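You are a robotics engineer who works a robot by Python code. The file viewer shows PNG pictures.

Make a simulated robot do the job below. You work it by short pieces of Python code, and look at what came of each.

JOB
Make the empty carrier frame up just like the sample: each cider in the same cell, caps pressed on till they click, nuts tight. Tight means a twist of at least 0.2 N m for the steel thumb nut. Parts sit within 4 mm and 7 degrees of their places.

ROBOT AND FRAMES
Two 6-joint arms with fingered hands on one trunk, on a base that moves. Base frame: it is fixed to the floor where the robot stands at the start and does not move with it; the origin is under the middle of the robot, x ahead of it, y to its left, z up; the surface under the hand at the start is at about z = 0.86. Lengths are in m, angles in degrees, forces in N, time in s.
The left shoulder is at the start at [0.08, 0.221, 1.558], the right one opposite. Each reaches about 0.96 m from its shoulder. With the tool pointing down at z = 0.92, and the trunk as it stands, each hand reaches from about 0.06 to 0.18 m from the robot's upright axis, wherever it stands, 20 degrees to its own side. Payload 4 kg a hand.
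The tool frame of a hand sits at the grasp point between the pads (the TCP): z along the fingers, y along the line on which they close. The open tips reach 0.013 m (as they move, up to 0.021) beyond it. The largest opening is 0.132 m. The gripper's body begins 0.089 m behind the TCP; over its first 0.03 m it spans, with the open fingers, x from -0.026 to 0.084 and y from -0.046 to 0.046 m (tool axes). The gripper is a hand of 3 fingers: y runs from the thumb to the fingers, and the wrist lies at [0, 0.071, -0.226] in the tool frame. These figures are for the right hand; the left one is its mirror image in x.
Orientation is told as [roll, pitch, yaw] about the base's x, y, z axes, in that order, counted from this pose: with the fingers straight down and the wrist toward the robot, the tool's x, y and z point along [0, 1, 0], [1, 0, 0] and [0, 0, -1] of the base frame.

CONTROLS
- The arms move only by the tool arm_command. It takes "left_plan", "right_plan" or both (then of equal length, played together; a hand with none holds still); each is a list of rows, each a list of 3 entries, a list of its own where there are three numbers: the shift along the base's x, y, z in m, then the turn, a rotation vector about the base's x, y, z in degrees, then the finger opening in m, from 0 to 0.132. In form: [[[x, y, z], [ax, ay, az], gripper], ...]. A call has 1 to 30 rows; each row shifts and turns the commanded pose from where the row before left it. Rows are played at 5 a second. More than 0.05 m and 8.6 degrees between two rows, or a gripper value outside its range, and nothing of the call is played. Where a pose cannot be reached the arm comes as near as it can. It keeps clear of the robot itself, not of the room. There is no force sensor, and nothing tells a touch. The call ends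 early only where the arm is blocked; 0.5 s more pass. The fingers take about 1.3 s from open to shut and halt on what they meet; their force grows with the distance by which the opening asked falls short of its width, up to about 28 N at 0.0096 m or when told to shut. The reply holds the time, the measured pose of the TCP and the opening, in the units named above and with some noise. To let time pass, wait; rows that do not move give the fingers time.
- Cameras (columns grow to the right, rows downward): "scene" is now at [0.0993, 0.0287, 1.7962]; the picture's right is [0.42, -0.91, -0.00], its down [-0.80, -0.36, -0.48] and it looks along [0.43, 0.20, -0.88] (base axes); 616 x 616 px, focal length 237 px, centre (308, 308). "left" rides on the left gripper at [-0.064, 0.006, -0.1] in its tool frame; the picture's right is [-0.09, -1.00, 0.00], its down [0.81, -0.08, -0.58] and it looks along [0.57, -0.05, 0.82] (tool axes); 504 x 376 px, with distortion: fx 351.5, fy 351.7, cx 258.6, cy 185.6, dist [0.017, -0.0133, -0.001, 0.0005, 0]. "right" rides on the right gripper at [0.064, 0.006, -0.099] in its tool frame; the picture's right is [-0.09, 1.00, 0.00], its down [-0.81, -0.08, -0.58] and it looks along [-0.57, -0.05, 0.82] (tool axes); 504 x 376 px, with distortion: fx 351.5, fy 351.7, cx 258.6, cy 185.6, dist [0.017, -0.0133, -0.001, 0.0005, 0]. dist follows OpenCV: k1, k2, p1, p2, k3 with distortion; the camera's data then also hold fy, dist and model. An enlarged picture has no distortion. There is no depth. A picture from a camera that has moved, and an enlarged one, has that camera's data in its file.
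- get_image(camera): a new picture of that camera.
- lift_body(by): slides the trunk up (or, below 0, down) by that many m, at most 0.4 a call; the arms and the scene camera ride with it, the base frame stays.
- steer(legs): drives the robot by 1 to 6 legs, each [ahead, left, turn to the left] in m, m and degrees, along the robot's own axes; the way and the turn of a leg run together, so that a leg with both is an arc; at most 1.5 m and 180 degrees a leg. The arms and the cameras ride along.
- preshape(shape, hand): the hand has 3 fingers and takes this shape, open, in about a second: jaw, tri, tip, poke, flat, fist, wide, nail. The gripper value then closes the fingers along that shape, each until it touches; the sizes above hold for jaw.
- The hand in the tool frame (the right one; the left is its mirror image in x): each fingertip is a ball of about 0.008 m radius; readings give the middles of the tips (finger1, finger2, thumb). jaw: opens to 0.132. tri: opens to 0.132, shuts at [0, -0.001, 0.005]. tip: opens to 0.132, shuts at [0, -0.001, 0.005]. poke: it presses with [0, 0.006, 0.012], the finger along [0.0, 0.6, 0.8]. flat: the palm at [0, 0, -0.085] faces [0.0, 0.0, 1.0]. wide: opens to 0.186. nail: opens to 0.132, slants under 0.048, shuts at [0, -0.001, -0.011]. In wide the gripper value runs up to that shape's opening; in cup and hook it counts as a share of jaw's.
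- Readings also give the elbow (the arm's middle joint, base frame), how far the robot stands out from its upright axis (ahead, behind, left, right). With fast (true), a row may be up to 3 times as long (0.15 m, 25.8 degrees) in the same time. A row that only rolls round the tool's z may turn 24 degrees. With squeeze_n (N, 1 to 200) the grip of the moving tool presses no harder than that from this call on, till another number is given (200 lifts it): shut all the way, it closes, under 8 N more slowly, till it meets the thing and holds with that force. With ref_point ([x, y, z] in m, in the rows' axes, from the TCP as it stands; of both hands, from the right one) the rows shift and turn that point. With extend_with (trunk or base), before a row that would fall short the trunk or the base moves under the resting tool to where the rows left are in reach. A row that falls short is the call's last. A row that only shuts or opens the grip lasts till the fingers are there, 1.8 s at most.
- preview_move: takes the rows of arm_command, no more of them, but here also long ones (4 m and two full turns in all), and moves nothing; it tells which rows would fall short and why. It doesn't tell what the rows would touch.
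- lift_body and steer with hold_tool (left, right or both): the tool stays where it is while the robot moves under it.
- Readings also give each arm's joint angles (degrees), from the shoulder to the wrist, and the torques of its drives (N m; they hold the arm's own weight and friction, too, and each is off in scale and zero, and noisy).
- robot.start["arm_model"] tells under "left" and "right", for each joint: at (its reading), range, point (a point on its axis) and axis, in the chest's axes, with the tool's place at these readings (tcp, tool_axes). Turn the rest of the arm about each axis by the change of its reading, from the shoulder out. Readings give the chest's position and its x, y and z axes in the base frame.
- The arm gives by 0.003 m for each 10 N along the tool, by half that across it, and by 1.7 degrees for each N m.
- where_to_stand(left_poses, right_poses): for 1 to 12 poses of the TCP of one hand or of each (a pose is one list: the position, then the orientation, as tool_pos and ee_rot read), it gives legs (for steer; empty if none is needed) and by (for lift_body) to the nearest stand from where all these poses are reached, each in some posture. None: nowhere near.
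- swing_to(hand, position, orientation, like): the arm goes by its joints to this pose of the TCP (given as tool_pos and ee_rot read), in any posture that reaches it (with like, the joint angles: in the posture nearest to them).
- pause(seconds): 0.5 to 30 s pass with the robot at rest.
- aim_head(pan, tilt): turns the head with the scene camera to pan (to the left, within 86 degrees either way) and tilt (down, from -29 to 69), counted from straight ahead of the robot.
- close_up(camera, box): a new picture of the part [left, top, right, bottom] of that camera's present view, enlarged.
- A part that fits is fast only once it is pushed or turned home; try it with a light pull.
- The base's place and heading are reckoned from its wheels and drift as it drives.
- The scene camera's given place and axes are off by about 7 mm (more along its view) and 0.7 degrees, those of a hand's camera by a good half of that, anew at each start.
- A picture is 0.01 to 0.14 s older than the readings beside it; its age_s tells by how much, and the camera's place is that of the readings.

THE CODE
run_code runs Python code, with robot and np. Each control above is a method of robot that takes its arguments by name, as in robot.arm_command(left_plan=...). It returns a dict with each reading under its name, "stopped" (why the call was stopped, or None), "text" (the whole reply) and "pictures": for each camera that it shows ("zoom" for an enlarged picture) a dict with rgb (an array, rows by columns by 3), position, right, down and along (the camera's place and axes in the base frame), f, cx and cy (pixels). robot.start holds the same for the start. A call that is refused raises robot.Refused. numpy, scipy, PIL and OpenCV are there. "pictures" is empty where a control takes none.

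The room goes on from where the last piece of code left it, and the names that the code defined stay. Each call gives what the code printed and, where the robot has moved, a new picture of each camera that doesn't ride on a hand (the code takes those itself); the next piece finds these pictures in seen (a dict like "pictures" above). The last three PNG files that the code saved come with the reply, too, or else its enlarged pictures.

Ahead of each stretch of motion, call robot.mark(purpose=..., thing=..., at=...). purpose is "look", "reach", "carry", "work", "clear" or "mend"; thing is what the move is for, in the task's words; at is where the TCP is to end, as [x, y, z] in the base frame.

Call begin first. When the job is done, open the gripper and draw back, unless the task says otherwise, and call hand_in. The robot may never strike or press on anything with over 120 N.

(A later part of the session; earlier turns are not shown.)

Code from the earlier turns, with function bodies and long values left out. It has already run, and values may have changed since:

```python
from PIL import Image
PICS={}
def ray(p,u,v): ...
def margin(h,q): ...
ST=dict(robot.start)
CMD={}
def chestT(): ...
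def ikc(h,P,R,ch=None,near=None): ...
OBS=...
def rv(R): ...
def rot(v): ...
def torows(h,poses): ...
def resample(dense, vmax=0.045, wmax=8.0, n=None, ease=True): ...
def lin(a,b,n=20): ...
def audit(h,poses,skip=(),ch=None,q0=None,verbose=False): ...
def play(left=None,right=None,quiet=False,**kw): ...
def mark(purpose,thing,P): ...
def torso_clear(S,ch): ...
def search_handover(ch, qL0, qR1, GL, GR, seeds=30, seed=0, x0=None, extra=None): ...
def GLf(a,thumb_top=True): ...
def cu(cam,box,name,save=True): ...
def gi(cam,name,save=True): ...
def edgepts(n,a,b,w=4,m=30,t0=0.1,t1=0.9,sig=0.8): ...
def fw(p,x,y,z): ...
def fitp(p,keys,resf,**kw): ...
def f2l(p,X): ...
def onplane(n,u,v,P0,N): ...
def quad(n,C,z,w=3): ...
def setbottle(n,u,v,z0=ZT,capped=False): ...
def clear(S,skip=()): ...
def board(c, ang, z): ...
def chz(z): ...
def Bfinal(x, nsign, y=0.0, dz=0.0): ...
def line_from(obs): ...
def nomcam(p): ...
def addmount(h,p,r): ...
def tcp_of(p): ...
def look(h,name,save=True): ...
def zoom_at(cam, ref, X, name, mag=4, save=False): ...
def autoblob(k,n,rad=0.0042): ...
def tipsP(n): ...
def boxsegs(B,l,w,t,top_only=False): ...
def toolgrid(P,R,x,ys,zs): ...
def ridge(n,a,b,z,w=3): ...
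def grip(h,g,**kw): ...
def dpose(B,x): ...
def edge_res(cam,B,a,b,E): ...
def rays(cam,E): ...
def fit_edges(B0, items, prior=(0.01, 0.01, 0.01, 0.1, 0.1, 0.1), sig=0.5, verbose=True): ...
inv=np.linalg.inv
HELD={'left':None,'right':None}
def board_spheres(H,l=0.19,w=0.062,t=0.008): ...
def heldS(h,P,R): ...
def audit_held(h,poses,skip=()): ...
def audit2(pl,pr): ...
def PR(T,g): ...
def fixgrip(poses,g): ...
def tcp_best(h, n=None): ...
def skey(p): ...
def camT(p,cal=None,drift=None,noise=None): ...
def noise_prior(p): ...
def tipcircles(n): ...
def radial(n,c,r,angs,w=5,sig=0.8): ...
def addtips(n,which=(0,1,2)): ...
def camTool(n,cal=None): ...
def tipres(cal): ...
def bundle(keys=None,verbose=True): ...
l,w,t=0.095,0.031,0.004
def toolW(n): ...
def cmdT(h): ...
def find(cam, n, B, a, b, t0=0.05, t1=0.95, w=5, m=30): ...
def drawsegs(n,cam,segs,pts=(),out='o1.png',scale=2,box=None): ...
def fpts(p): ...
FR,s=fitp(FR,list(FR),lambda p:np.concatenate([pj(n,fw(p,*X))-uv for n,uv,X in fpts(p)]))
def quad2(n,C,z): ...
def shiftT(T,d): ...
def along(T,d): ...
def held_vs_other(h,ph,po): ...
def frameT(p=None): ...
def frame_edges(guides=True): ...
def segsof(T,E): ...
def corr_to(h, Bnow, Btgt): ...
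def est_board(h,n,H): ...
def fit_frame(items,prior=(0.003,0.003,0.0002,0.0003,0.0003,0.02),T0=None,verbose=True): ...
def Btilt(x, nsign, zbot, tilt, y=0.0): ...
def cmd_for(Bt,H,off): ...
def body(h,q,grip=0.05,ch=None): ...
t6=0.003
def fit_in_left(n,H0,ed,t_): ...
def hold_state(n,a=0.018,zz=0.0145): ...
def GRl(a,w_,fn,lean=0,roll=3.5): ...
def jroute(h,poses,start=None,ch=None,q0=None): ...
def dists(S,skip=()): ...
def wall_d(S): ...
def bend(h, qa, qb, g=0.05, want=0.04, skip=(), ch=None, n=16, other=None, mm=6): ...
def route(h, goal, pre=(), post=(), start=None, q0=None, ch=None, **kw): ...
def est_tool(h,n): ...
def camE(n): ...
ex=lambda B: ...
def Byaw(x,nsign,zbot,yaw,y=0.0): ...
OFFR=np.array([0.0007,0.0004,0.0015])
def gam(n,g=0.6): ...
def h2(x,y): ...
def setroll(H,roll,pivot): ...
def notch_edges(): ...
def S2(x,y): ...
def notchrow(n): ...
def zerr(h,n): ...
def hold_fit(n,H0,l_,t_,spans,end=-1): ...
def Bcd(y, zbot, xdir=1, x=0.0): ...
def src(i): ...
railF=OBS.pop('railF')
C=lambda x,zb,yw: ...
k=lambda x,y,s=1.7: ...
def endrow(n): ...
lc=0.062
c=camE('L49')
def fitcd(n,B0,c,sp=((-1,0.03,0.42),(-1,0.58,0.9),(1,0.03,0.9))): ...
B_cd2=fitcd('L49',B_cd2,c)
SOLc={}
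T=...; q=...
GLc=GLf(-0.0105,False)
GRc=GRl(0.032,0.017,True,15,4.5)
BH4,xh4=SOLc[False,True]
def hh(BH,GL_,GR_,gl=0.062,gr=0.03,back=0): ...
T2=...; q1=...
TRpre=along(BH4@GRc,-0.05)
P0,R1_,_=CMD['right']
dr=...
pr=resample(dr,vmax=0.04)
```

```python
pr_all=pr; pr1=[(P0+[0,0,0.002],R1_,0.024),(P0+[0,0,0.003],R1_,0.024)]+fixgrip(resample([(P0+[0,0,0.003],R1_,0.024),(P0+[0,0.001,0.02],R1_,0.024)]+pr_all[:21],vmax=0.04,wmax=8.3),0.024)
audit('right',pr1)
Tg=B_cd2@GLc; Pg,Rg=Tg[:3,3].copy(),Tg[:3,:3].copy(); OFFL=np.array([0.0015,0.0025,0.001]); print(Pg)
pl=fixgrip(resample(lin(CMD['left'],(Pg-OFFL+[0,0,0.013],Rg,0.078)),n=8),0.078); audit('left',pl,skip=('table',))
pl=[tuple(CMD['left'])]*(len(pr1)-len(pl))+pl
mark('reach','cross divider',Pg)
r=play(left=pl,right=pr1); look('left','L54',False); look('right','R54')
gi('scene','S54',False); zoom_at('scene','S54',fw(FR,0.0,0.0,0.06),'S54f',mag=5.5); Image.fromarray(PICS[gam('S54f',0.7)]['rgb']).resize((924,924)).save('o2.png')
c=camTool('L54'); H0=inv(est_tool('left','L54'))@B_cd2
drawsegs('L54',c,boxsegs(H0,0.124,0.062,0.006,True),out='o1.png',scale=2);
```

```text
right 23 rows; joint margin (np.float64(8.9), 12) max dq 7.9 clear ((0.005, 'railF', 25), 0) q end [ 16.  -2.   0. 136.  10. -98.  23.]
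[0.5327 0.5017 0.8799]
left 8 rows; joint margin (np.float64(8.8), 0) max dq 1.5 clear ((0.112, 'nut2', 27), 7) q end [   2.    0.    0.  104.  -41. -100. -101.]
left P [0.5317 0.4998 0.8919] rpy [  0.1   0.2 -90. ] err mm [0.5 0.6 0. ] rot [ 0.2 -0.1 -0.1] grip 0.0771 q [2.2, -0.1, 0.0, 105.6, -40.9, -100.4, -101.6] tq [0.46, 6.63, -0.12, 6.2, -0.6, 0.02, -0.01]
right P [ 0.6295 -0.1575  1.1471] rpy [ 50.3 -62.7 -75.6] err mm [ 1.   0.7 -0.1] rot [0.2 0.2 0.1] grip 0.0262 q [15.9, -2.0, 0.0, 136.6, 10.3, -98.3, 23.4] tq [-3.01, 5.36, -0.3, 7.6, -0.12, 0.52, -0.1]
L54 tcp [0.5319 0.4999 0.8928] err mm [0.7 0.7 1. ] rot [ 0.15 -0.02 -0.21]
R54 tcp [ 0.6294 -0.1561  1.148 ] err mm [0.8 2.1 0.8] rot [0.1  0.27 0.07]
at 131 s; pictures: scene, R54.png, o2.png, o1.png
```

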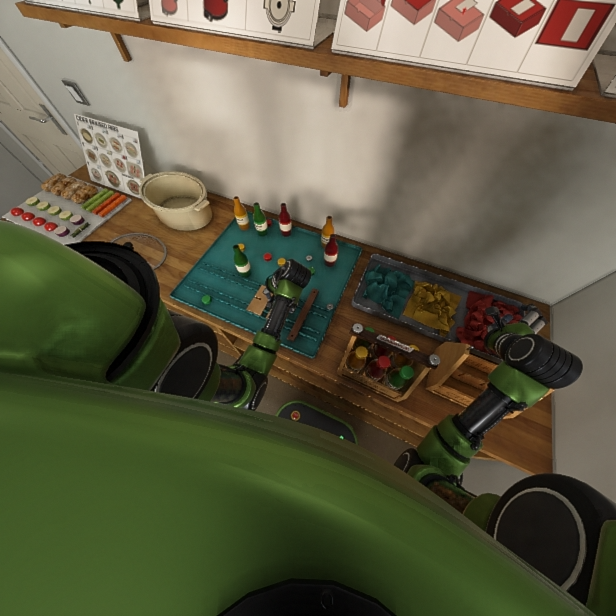

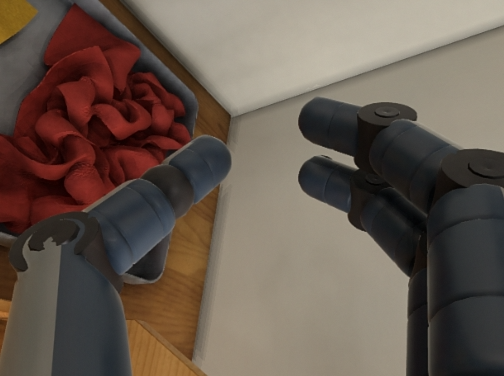

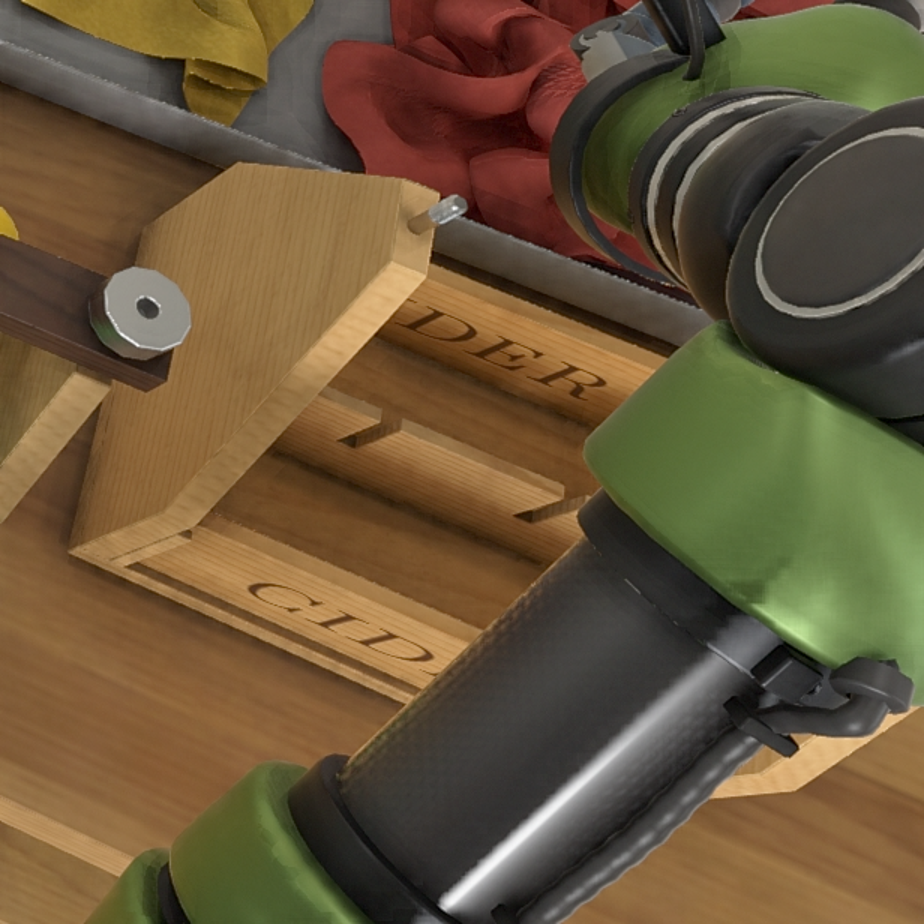

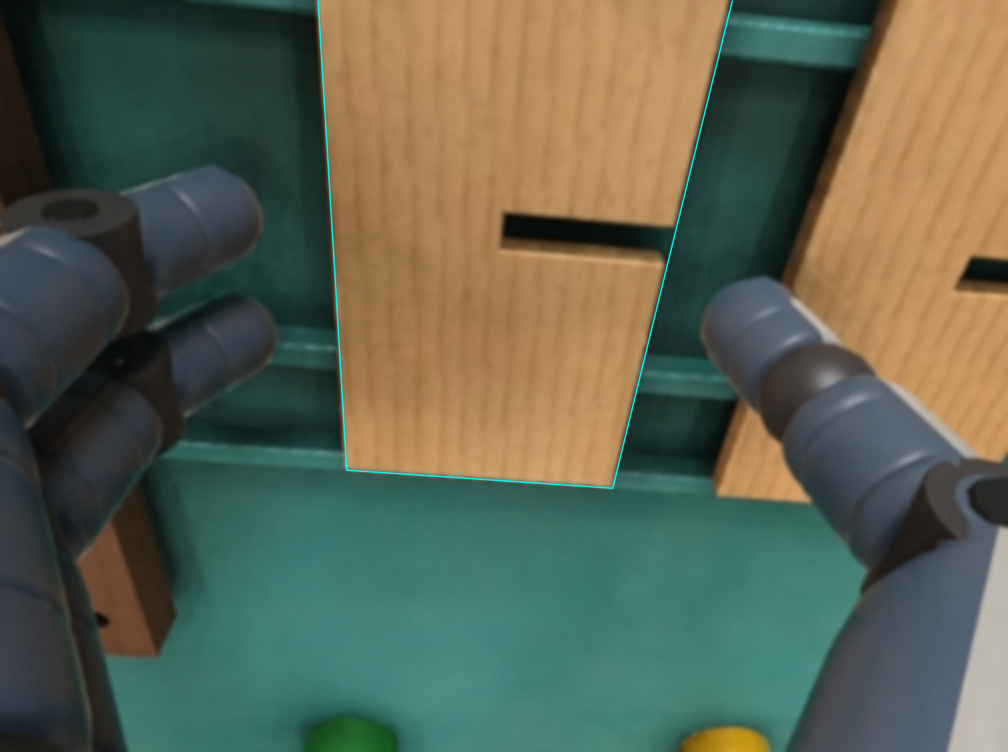

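```python
def fitH(n,H0,sp,prior=(0.01,0.01,0.003,0.002,0.002,0.1)):
    c=camTool(n); it=[find(c,n,H0,(-lc,s*w,t6),(lc,s*w,t6),a,b,5) for s,a,b in sp]+[find(c,n,H0,(-lc,-w,t6),(-lc,w,t6),0.1,0.9,6)]
    return fit_edges(H0,it,prior=prior)
Hn=fitH('L54',H0,((-1,0.03,0.42),(-1,0.56,0.8),(1,0.03,0.8))); print(Hn)
Tg=cmdT('left')@Hn@GLc; Pg=Tg[:3,3].copy(); P0=CMD['left'][0].copy(); print(Pg-P0)
Rg=rot([-0.15,0,0.15])@Rg
r=play(left=[(P0+(Pg-P0)*s,Rg,0.071) for s in(0.2,0.55,0.85,1.0)])
grip('left',0.0,squeeze_n=14); r=play(left=[tuple(CMD['left'])],quiet=True); print(ST['left_grip_width'])
sp=[(-1,0.03,0.2),(1,0.03,0.15),(-1,0.62,0.75),(1,0.62,0.75)]
H55=hold_fit('L55',inv(GLc),lc,t6,sp)
if ST['left_grip_width']>0.05:
    mark('carry','cross divider',Pg+[0,0,0.03])
    r=play(left=[(Pg+[0,0,z],Rg,0.0) for z in(0.005,0.015,0.028)]); H56=hold_fit('L56',H55,lc,t6,sp)
    drawsegs('L56',camTool('L56'),boxsegs(H56,0.124,0.062,0.006,True),out='o1.png',scale=2);
```

```text
shift mm [-0.3  0.4 -0.5] turn [0.   0.02 0.04] sd [0.3 0.1 0.2] [0.11 0.11 0.1 ] res px [0.07, 0.07, 0.13, 0.11]
[[-1.      0.0038  0.0006 -0.0094]
 [ 0.0038  1.     -0.0031 -0.0014]
 [-0.0007 -0.0031 -1.      0.018 ]
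 [ 0.      0.      0.      1.    ]]
[ 0.0011  0.0014 -0.013 ]
left P [0.5318 0.4997 0.8795] rpy [ -0.   -0.2 -89.6] err mm [-0.5 -1.   0.7] rot [-0.1  0.   0.1] grip 0.0706 q [2.6, -0.1, 0.0, 103.5, -40.3, -98.9, -100.1] tq [0.86, 7.54, -0.05, 6.44, -0.55, 0.1, 0.05]
clock 133.0 grip 0.0567 [[-0.0118, 0.037, 0.0045], [0.0121, 0.037, 0.0053], [-0.0003, -0.0371, 0.0038]]
0.0566
L55 tcp [0.5321 0.5014 0.8792] err mm [-0.2  0.7  0.4] rot [-0.12  0.02  0.16]
shift mm [0.4 0.1 0.3] turn [-0.58  0.03 -0.47] sd [0.3 0.1 0.1] [0.48 0.22 0.06] res px [0.08, 0.12, 0.07, 0.08, 0.08]
[-0.0109  0.0001  0.0047] grip 0.0566 [[-0.0118, 0.037, 0.0045], [0.0121, 0.037, 0.0053], [-0.0003, -0.0371, 0.0038]]
left P [0.5318 0.5007 0.9071] rpy [ -0.   -0.2 -89.7] err mm [-0.5  0.1  0.3] rot [-0.1  0.   0. ] grip 0.0566 q [2.5, 0.6, 0.0, 107.3, -40.9, -102.2, -103.1] tq [0.1, 7.94, 0.16, 6.3, -0.62, -0.07, -0.04]
L56 tcp [0.5342 0.4999 0.9074] err mm [ 1.8 -0.8  0.6] rot [-0.06 -0.06  0.07]
shift mm [-0.3  0.  -0.1] turn [ 0.   -0.09 -0.02] sd [0.3 0.1 0.1] [0.48 0.22 0.06] res px [0.01, 0.03, 0.08, 0.0, 0.03]
[-0.0106  0.0001  0.0048] grip 0.0566 [[-0.0118, 0.037, 0.0045], [0.0121, 0.037, 0.0053], [-0.0003, -0.0371, 0.0038]]
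at 134 s; pictures: scene, o1.png
```

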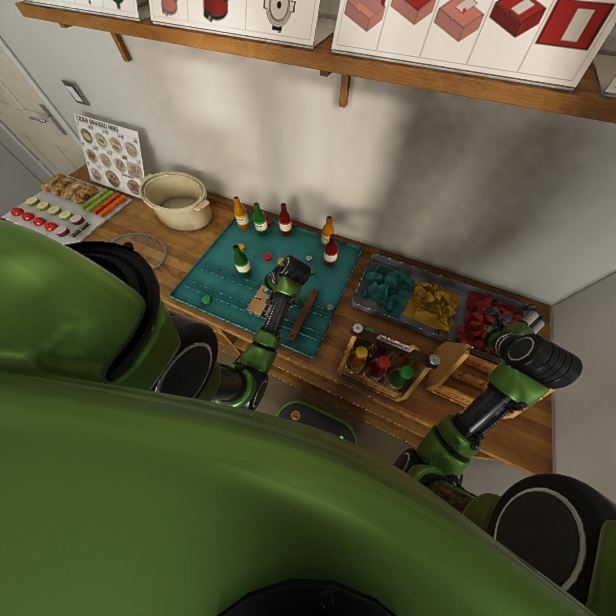

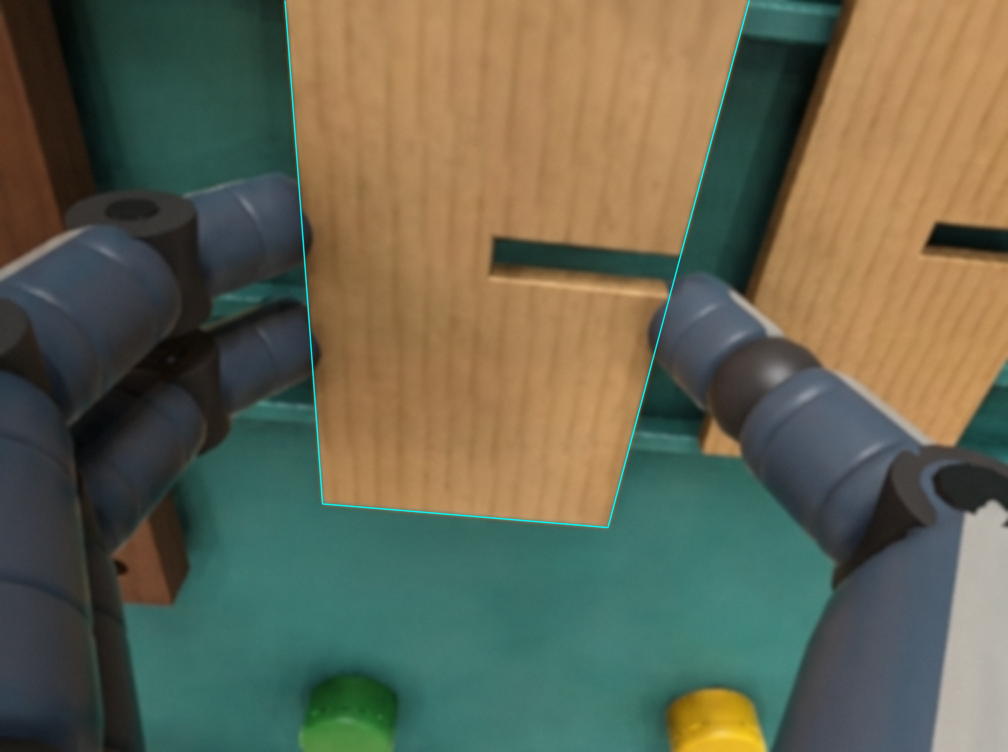

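```python
c=camTool('L56')
def onB(cam,Bm,uv,z):
    o,d=ray(cam,*uv); P0_=(Bm@[0,0,z,1])[:3]; X=o+d*((P0_-o)@Bm[:3,2])/(d@Bm[:3,2]); return (inv(Bm)@np.r_[X,1])[:3]
for a,b in(((500,238),(675,254)),((495,278),(660,294)),((494,240),(490,262))):
    E=edgepts('L56',h2(*a),h2(*b),2,m=10); print(np.round(np.median([onB(c,H56,e,t6) for e in E],0),4))
HL=H56; GL=inv(HL); HELD['left']=board_spheres(HL,0.124,0.062,0.006)
TL=BH4@GL; TRpre=along(BH4@GRc,-0.05); P0,R0_,_=CMD['left']
dl=route('left',PR(TL,0.0),pre=[(P0+[0,0,0.02],R0_,0.0)],want=0.045)
dr=route('right',PR(TRpre,0.03),want=0.045)
pl=resample(dl,vmax=0.04,wmax=7); n_=max(len(pl),len(resample(dr))); pl=resample(dl,n=n_); pr=fixgrip(resample(dr,n=n_+1),0.03)
audit('left',pl); audit_held('left',pl); audit('right',pr); audit2(pl,pr); held_vs_other('left',pl,pr)
print(np.round([p[0] for p in pl[::2]],3).tolist())
print(robot.preview_move(left_plan=torows('left',pl+[pl[-1]]),right_plan=torows('right',pr))['text'])
```

```text
[ 0.0037 -0.0155  0.003 ]
[-0.0032 -0.015   0.003 ]
[0.001  0.0001 0.003 ]
left 19 rows; joint margin (np.float64(10.7), 0) max dq 3.5 clear ((0.044, 'sampleH', 12), 18) q end [-30.  22.   0. 110.   1. -90. -53.]
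left held clear ((0.053, 'table', 3), 0) [0.053, 0.069, 0.085, 0.103, 0.106, 0.086, 0.08, 0.074, 0.071, 0.084, 0.108, 0.107, 0.12, 0.133, 0.141, 0.145, 0.14, 0.129, 0.118]
right 20 rows; joint margin (np.float64(6.6), 19) max dq 6.7 clear ((0.045, 'frame', 38), 0) q end [  13.   10.    0.  140.    6. -104. -103.]
hand to hand [0.322 0.322 0.322 0.322 0.322 0.322 0.322 0.322 0.322 0.32  0.299 0.263 0.221 0.181 0.143 0.108 0.074 0.038 0.022 0.024]
held to other hand [0.537 0.544 0.551 0.552 0.535 0.512 0.482 0.447 0.412 0.376 0.33  0.284 0.241 0.198 0.156 0.114 0.073 0.039 0.025 0.025]
[[0.532, 0.501, 0.926], [0.596, 0.494, 0.97], [0.654, 0.48, 1.019], [0.702, 0.439, 1.063], [0.718, 0.365, 1.072], [0.714, 0.288, 1.072], [0.713, 0.214, 1.096], [0.714, 0.148, 1.137], [0.695, 0.08, 1.168], [0.668, 0.03, 1.179]]
every row is in reach
left fingertips at the last pose, as now bent (base frame): [[0.632, 0.134, 1.202], [0.65, 0.144, 1.215], [0.661, 0.18, 1.15]]
right fingertips at the last pose, as now bent (base frame): [[0.576, 0.114, 1.194], [0.592, 0.119, 1.211], [0.61, 0.088, 1.189]]
at 134 s; pictures: scene
```

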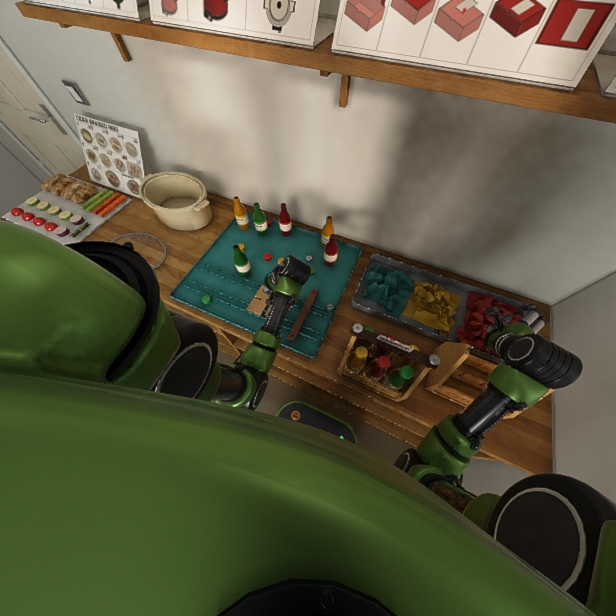

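```python
mark('carry','cross divider',TL[:3,3])
r=play(left=pl,right=pr); H57=hold_fit('L57',H56,lc,t6,sp); look('right','R57',False)
B=est_tool('left','L57')@H57
drawsegs('R57',camE('R57'),boxsegs(B,0.124,0.062,0.006),out='o1.png',scale=2)
drawsegs('L57',camE('L57'),boxsegs(B,0.124,0.062,0.006),out='o2.png',scale=1.3)
print(inv(est_tool('right','R57'))@B@GRc)
```

```text
left P [0.6693 0.0294 1.1791] rpy [  59.6  -52.4 -128. ] err mm [ 1.8 -0.4 -0.4] rot [0.3 0.1 0.1] grip 0.0566 q [-30.3, 21.3, 0.0, 111.0, 0.1, -90.5, -52.5] tq [0.27, 12.86, 0.24, 6.54, 0.21, 0.44, 0.2]
right P [ 0.6036 -0.0221  1.1979] rpy [-50.6 -21.4 120.8] err mm [ 2.3  0.2 -0.6] rot [ 0.4 -0.  -0.2] grip 0.0318 q [13.6, 10.0, 0.0, 141.3, 6.8, -104.8, -102.6] tq [-3.69, 6.42, -0.27, 6.16, -0.3, 0.51, 0.18]
L57 tcp [0.6696 0.0294 1.18  ] err mm [ 2.1 -0.3  0.5] rot [0.31 0.1  0.08]
shift mm [-1.4 -0.2 -0.8] turn [-0.19 -0.61 -0.02] sd [0.3 0.1 0.1] [0.48 0.22 0.06] res px [0.23, 0.12, 0.09, 0.05, 0.08]
[-0.0093 -0.0001  0.0057] grip 0.0566 [[-0.0118, 0.037, 0.0045], [0.0121, 0.037, 0.0053], [-0.0003, -0.0371, 0.0038]]
R57 tcp [ 0.6023 -0.0204  1.199 ] err mm [0.9 1.9 0.5] rot [ 0.29 -0.14 -0.15]
[[ 0.9999 -0.0101  0.0033 -0.0011]
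 [ 0.0101  0.9999  0.0036 -0.0019]
 [-0.0033 -0.0036  1.      0.0499]
 [ 0.      0.      0.      1.    ]]
at 140 s; pictures: scene, o1.png, o2.png
```

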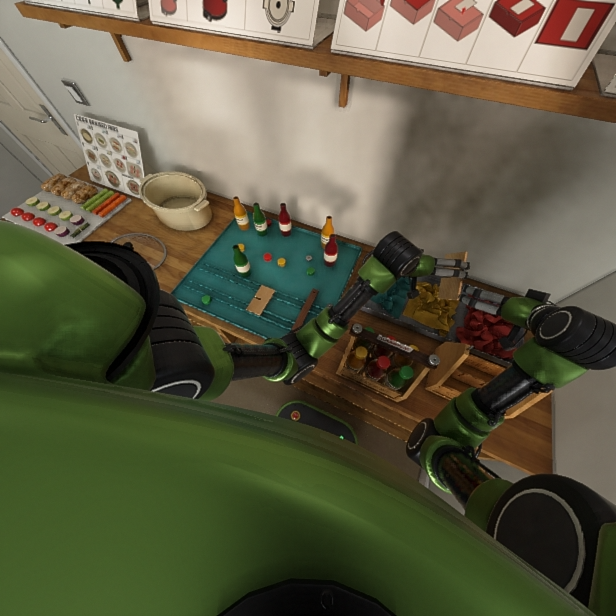

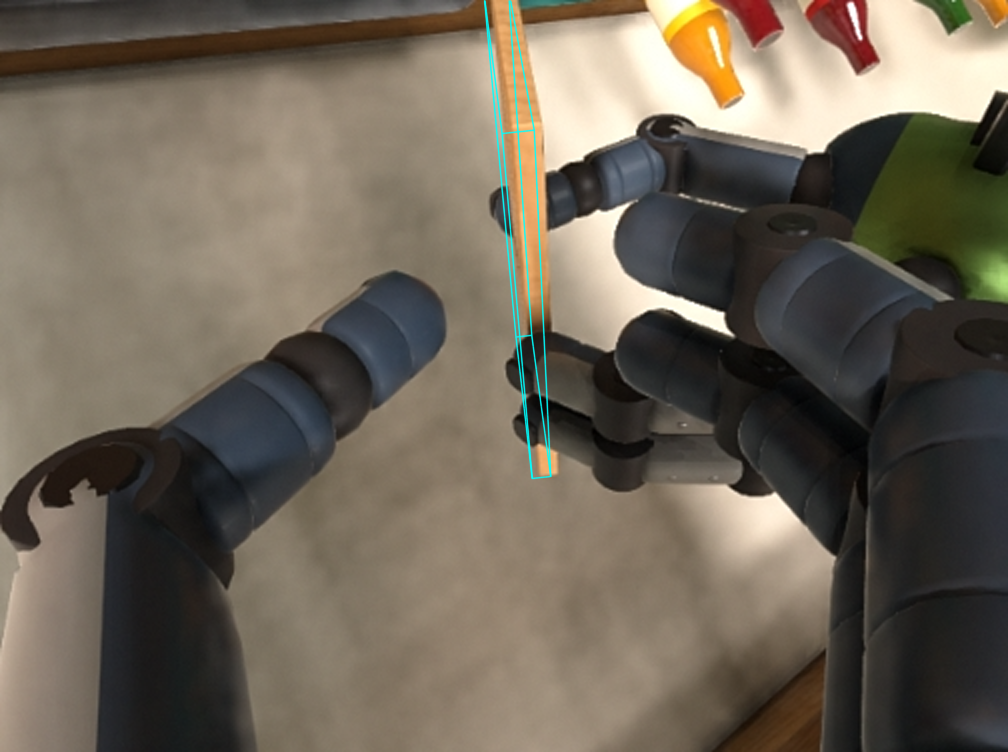

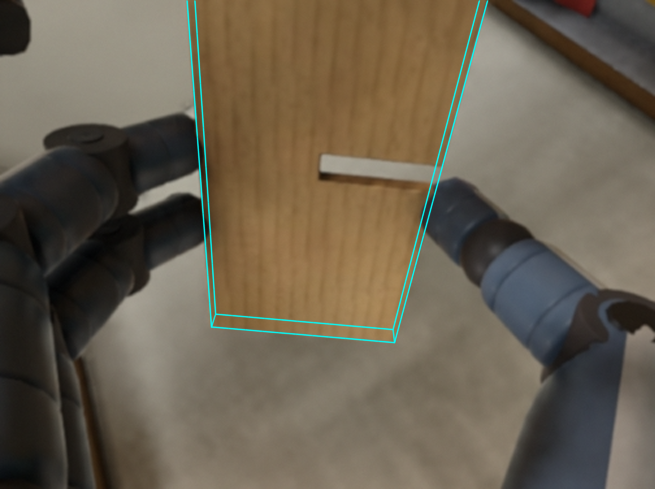

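```python
Hr=inv(est_tool('right','R57'))@B; Hr=shiftT(Hr,[0.0010,0.0012,0.0003]); G=Hr@GRc; print(G[:3,3])
Tg=cmdT('right')@G; Tg[:3,:3]=rot(rv(Tg[:3,:3]@CMD['right'][1].T)*0.5)@CMD['right'][1]
pr=fixgrip(resample(lin(CMD['right'],PR(Tg,0.03)),vmax=0.014),0.03); audit('right',pr)
mark('reach','cross divider',Tg[:3,3]); r=play(right=pr); look('right','R58',False); look('left','L58',False)
B=est_tool('left','L58')@H57; print(inv(est_tool('right','R58'))@B@GRc)
drawsegs('R58',camE('R58'),boxsegs(B,0.124,0.062,0.006),out='o1.png',scale=2)
drawsegs('L58',camE('L58'),boxsegs(B,0.124,0.062,0.006),out='o2.png',scale=1.3);
```

```text
[-0.0001 -0.0007  0.0502]
right 5 rows; joint margin (np.float64(7.1), 0) max dq 1.8 clear ((0.07, 'sampleH', 12), 4) q end [   7.    9.    0.  135.    2.  -97. -100.]
right P [0.6304 0.0069 1.1694] rpy [-50.4 -21.3 120.8] err mm [ 1.4 -0.1  1. ] rot [ 0.  -0.2 -0.1] grip 0.0318 q [7.5, 8.2, 0.0, 136.1, 2.1, -97.6, -99.8] tq [-3.34, 6.38, -0.51, 6.35, -0.31, 0.7, 0.2]
R58 tcp [0.632  0.0087 1.1696] err mm [3.  1.7 1.1] rot [ 0.12 -0.3  -0.13]
L58 tcp [0.6693 0.0293 1.1807] err mm [ 1.8 -0.5  1.2] rot [0.39 0.14 0.06]
[[ 0.9999 -0.0107  0.001  -0.0007]
 [ 0.0107  0.9999  0.0046 -0.0004]
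 [-0.001  -0.0046  1.     -0.0003]
 [ 0.      0.      0.      1.    ]]
at 141 s; pictures: scene, o1.png, o2.png
```

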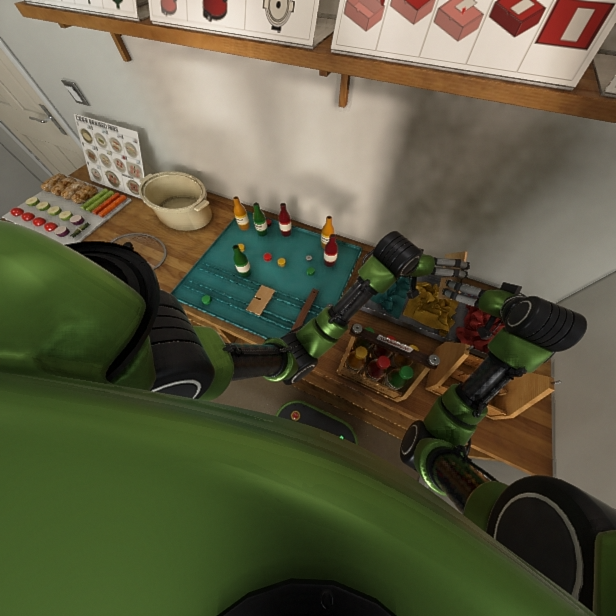

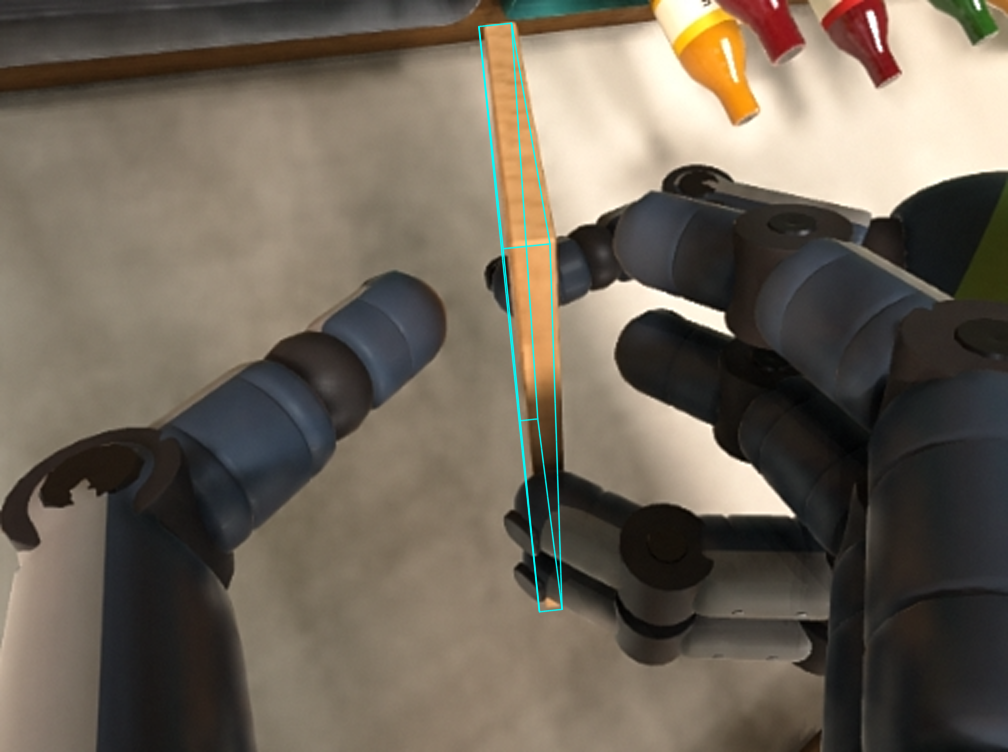

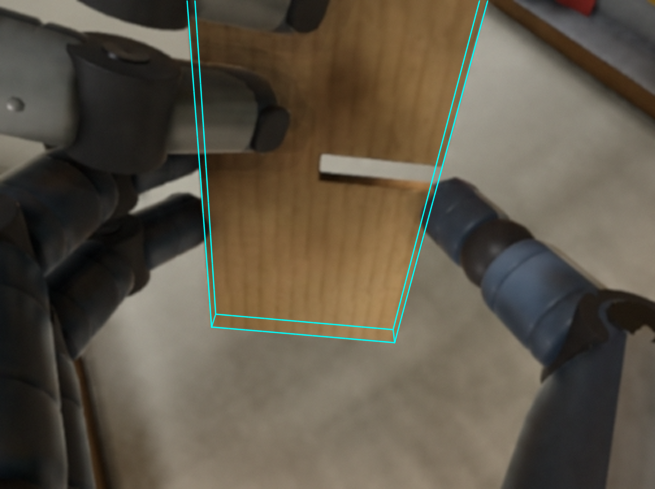

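```python
grip('right',0.0,squeeze_n=200)
mark('clear','cross divider',CMD['left'][0])
grip('left',0.074); HELD['left']=None
look('right','R59',False); look('left','L59',False); gi('scene','S59',False)
B=est_tool('right','R59')@inv(GRc)
zoom_at('scene','S59',B[:3,3],'S59z',mag=8)
drawsegs('R59',camE('R59'),boxsegs(B,0.124,0.062,0.006),out='o1.png',scale=2)
drawsegs('L59',camE('L59'),boxsegs(B,0.124,0.062,0.006),out='o2.png',scale=2)
drawsegs('S59z',camT('S59z'),boxsegs(B,0.124,0.062,0.006),out='o3.png',scale=1.5);
```

```text
clock 143.7 grip 0.0032 [[0.0121, 0.0069, 0.0045], [-0.0119, 0.0084, 0.006], [-0.0002, -0.0087, 0.0036]]
clock 144.8 grip 0.073 [[-0.0122, 0.0454, 0.0047], [0.0117, 0.045, 0.0048], [0.0, -0.0456, 0.0033]]
R59 tcp [0.6305 0.0078 1.1694] err mm [1.5 0.8 1. ] rot [-0.12  0.13 -0.04]
L59 tcp [0.6693 0.0293 1.1807] err mm [ 1.8 -0.4  1.2] rot [0.4  0.13 0.06]
at 145 s; pictures: scene, o1.png, o2.png, o3.png
```

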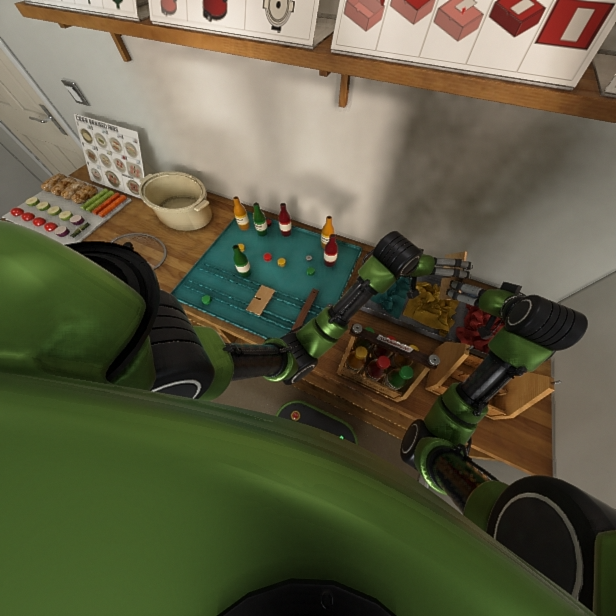

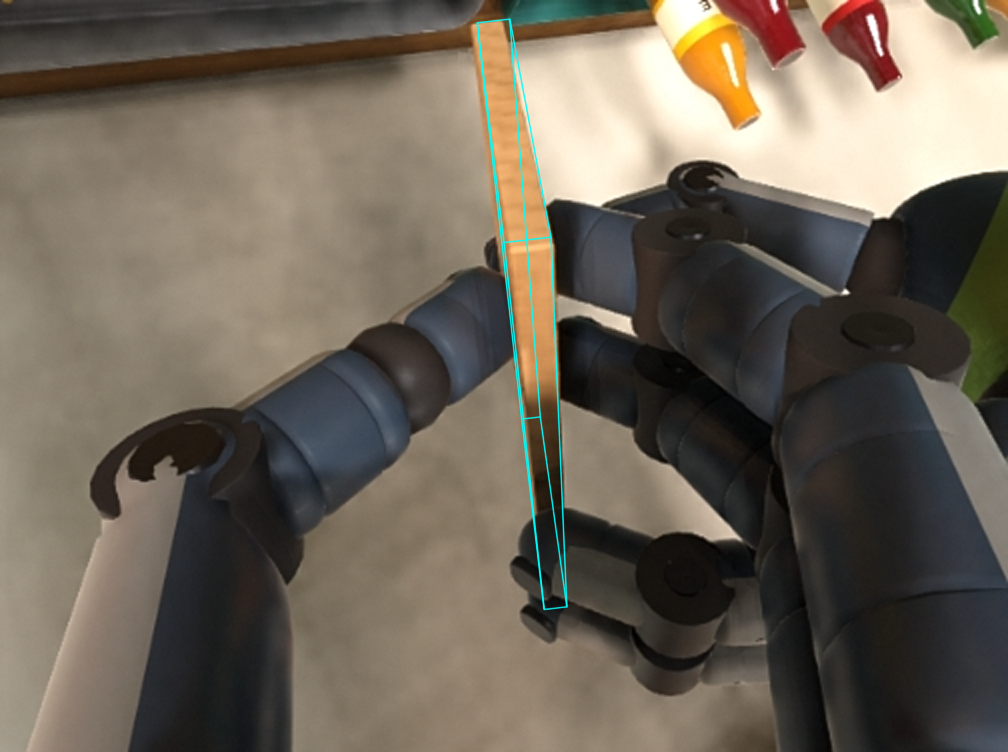

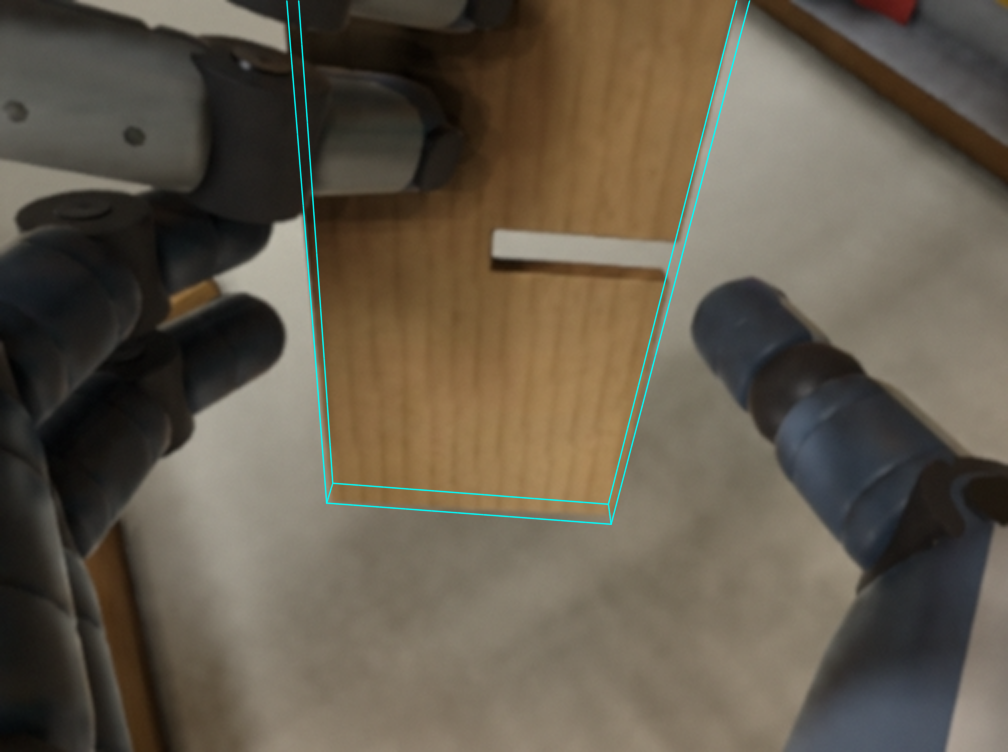

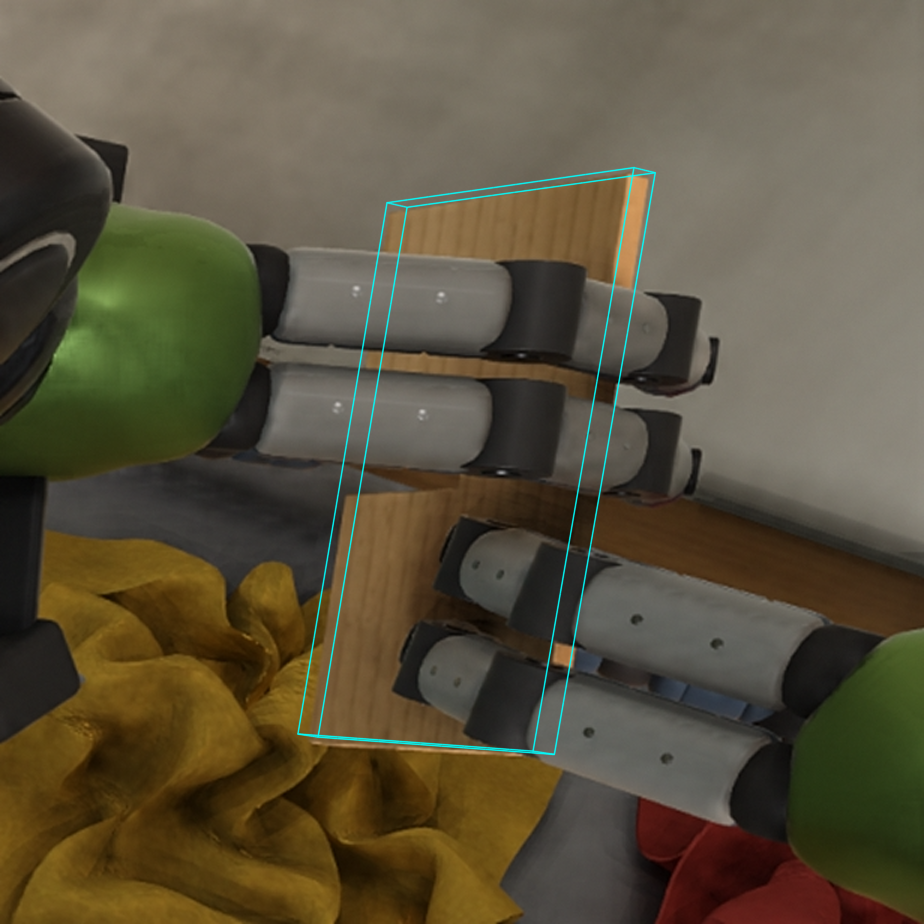

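```python
def fit_cd(nR,nL,H0,tag):
    cu('right',[170,0,370,149],tag+'a',False); cu('right',[170,110,370,259],tag+'b',False)
    ca,cb=camTool(tag+'a'),camTool(tag+'b'); H_=H0
    for wd in(10,4):
        it=[find(ca,tag+'a',H_,(lc,-w,-t6),(lc,w,-t6),0.05,0.95,wd),find(ca,tag+'a',H_,(lc,-w,t6),(lc,w,t6),0.05,0.88,wd),find(ca,tag+'a',H_,(lc,-w,-t6),(lc,-w,t6),0.25,0.75,wd+2,8),find(ca,tag+'a',H_,(lc,w,-t6),(lc,w,t6),0.25,0.75,wd+2,8),
            find(cb,tag+'b',H_,(lc,w,-t6),(-lc,w,-t6),0.03,0.35,wd),find(cb,tag+'b',H_,(lc,w,t6),(-lc,w,t6),0.03,0.4,wd)]
        pr_=(0.003,0.003,0.003,0.05,0.05,0.01)
        H_=fit_edges(H0,it,prior=pr_)
    return H_,it
H0=inv(GRc); Hc,itc=fit_cd('R59','L59',H0,'R59')
TWr=est_tool('right','R59'); cL=camE('L59'); B=TWr@Hc
itL=[find(cL,'L59',B,(-lc,s*w,t6),(lc,s*w,t6),a,b,7) for s,a,b in((-1,0.03,0.44),(-1,0.56,0.75),(1,0.03,0.45))]+[find(cL,'L59',B,(-lc,-w,t6),(-lc,w,t6),0.1,0.9,7)]
BL=fit_edges(B,itL,prior=(0.005,0.005,0.005,0.005,0.005,0.05))
print(Hc); print(inv(TWr)@BL); print(inv(Hc)@inv(TWr)@BL)
drawsegs('R59a',camTool('R59a'),boxsegs(Hc,0.124,0.062,0.006),pts=np.concatenate([x[3] for x in itc[:4]]),out='o1.png',scale=2)
drawsegs('R59b',camTool('R59b'),boxsegs(Hc,0.124,0.062,0.006),pts=np.concatenate([x[3] for x in itc[4:]]),out='o2.png',scale=2);
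```

```text
shift mm [ 0.3  1.1 -0.2] turn [1.46 0.31 0.22] sd [0.4 0.8 0.1] [0.08 0.1  0.21] res px [3.54, 0.17, 0.08, 0.09, 2.87, 0.45]
shift mm [-0.8 -1.4 -0.3] turn [1.71 0.11 0.89] sd [0.3 0.6 0.1] [0.08 0.08 0.17] res px [2.11, 0.39, 0.01, 0.07, 2.35, 0.1]
shift mm [ 0.6  1.6 -1.4] turn [-0.12 -0.04  0.01] sd [0.3 0.1 0.2] [0.27 0.26 0.13] res px [0.36, 0.09, 0.14, 0.15]
[[ 0.9618 -0.2736  0.0098 -0.0269]
 [ 0.0198  0.1052  0.9943 -0.002 ]
 [-0.2731 -0.9561  0.1066  0.0261]
 [ 0.      0.      0.      1.    ]]
[[ 0.9617 -0.2738  0.0085 -0.0268]
 [ 0.0206  0.1031  0.9945 -0.0031]
 [-0.2732 -0.9562  0.1048  0.0243]
 [ 0.      0.      0.      1.    ]]
[[ 1.     -0.0002 -0.0008  0.0006]
 [ 0.0002  1.      0.0021  0.0016]
 [ 0.0008 -0.0021  1.     -0.0014]
 [ 0.      0.      0.      1.    ]]
at 145 s; pictures: o1.png, o2.png
```

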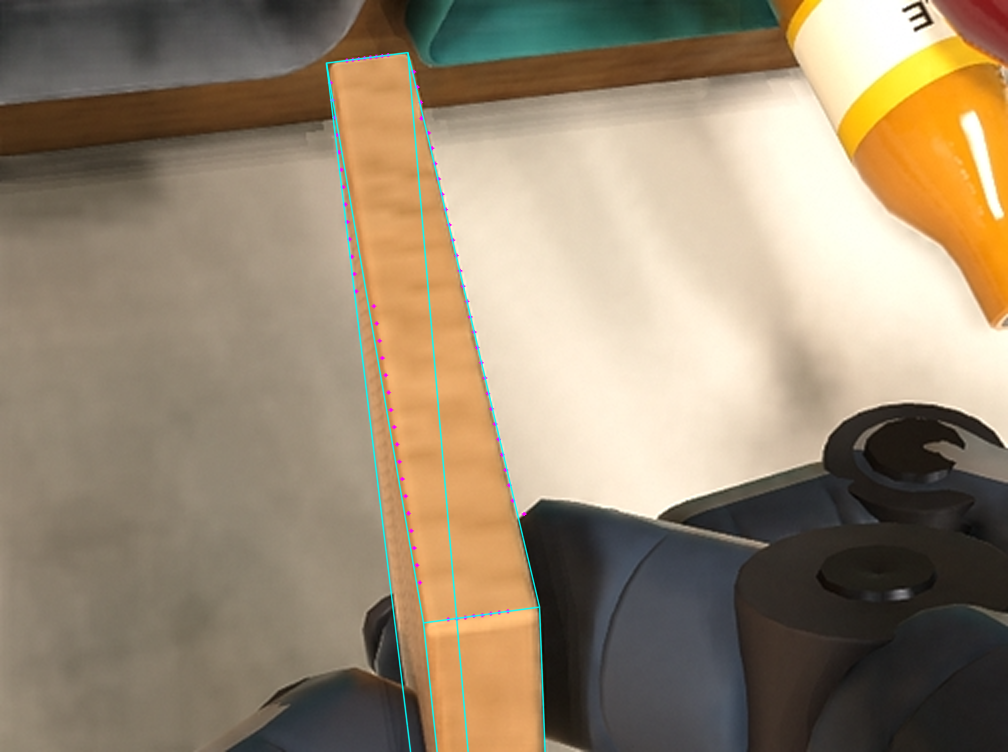

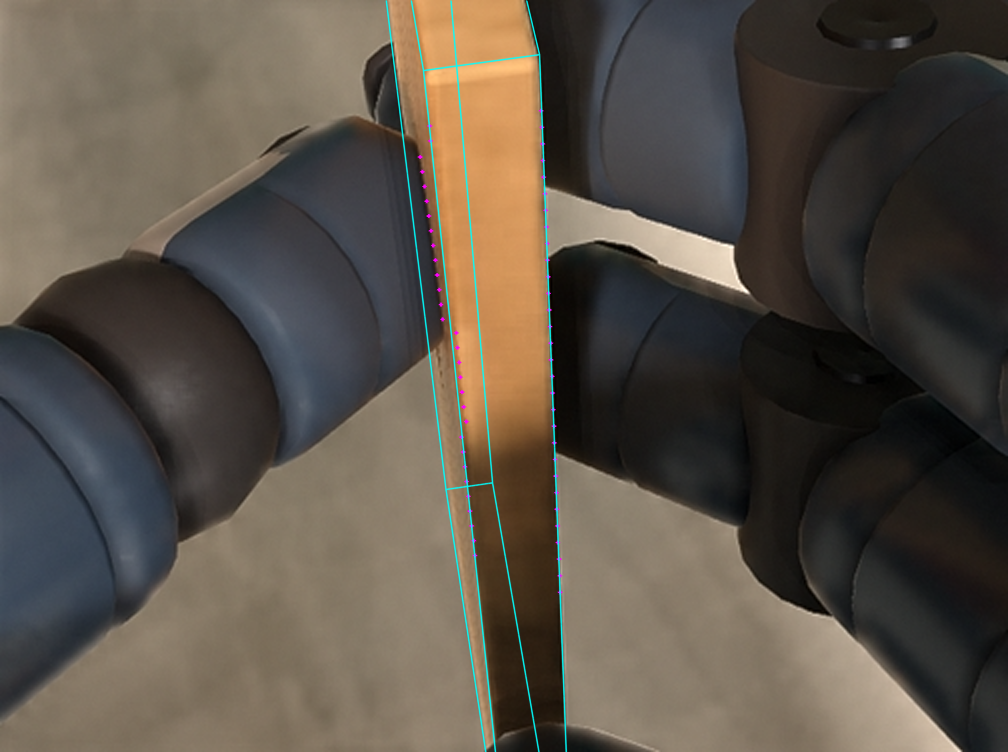

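```python
def camIn(c,T):
    Ti=inv(T); q=dict(c); q.update(position=(Ti@np.r_[c['position'],1])[:3],**{k_:Ti[:3,:3]@c[k_] for k_ in('right','down','along')}); return q
def fit_cd2(tag,H0,prior=(0.003,0.003,0.003,0.05,0.05,0.01),new=True):
    if new: cu('right',[170,0,370,149],tag+'a',False); cu('right',[170,110,370,259],tag+'b',False)
    ca,cb=camTool(tag+'a'),camTool(tag+'b'); H_=H0
    for wd in(6,3):
        it=[find(ca,tag+'a',H_,(lc,-w,t6),(lc,w,t6),0.15,0.85,wd),find(ca,tag+'a',H_,(lc,-w,-t6),(lc,-w,t6),0.25,0.75,wd+2,8),find(ca,tag+'a',H_,(lc,-w,-t6),(-lc,-w,-t6),0.03,0.33,wd),
            find(cb,tag+'b',H_,(lc,w,t6),(-lc,w,t6),0.03,0.4,wd),find(cb,tag+'b',H_,(lc,-w,-t6),(-lc,-w,-t6),0.8,0.98,wd,12)]
        H_=fit_edges(H0,it,prior=prior,verbose=wd==3)
    return H_,it
Hm=Hc.copy(); Hm[:3,3]=(Hc[:3,3]+(inv(TWr)@BL)[:3,3])/2; Hm[:3,:3]=(inv(TWr)@BL)[:3,:3]
Hc2,itc=fit_cd2('R59',Hm,prior=(0.001,0.001,0.002,0.02,0.02,0.004),new=False); print(Hc2); print('roll etc',rv((Hc2@GRc)[:3,:3]))
drawsegs('R59a',camTool('R59a'),boxsegs(Hc2,0.124,0.062,0.006),pts=np.concatenate([x[3] for x in itc[:3]]),out='o1.png',scale=2)
drawsegs('R59b',camTool('R59b'),boxsegs(Hc2,0.124,0.062,0.006),pts=np.concatenate([x[3] for x in itc[3:]]),out='o2.png',scale=2);
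HR=Hc2; HELD['right']=board_spheres(HR,0.124,0.062,0.006)
Cc=lambda y,zb,x=0.0:PR(cmd_for(Bcd(y,zb,-1,x),HR,OFFR),0.0)
for y in(0.033,-0.033):
    dr=route('right',Cc(y,0.082),pre=[PR(along(cmdT('right'),-0.025),0.0)],post=[Cc(y*0.6,0.17,0.02)],want=0.03)
    pr=resample(dr,vmax=0.035,wmax=6); audit('right',pr); audit_held('right',pr); print(np.round([p[0] for p in pr[::2]],3).tolist())
```

```text
shift mm [-0.  -0.1  0.8] turn [-0.09  0.19  0.03] sd [0.4 0.8 0.1] [0.08 0.04 0.2 ] res px [0.04, 0.0, 0.08, 0.1, 0.53]
[[ 0.9616 -0.2744  0.0113 -0.0268]
 [ 0.0173  0.1015  0.9947 -0.0018]
 [-0.274  -0.9563  0.1024  0.0254]
 [ 0.      0.      0.      1.    ]]
roll etc [ 1.3823  0.9794 -0.559 ]
right 12 rows; joint margin (np.float64(4.4), 8) max dq 5.3 clear ((0.019, 'frame', 34), 11) q end [  16.   -9.    0.  131.  -30.  -97. -109.]
right held clear ((0.008, 'railB', 0), 11) [0.109, 0.088, 0.068, 0.047, 0.031, 0.037, 0.056, 0.067, 0.073, 0.058, 0.025, 0.008]
[[0.62, -0.003, 1.179], [0.605, -0.056, 1.158], [0.583, -0.108, 1.134], [0.55, -0.153, 1.112], [0.508, -0.169, 1.075], [0.493, -0.158, 1.009]]
right 12 rows; joint margin (np.float64(6.9), 7) max dq 6.0 clear ((0.009, 'frame', 35), 11) q end [  28.   -5.    0.  128.  -24.  -93. -118.]
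right held clear ((0.008, 'ldiv', 24), 11) [0.109, 0.087, 0.065, 0.044, 0.032, 0.047, 0.071, 0.089, 0.072, 0.057, 0.024, 0.008]
[[0.62, -0.003, 1.179], [0.605, -0.06, 1.155], [0.583, -0.118, 1.129], [0.548, -0.171, 1.103], [0.506, -0.21, 1.074], [0.491, -0.219, 1.009]]
at 145 s; pictures: o1.png, o2.png
```

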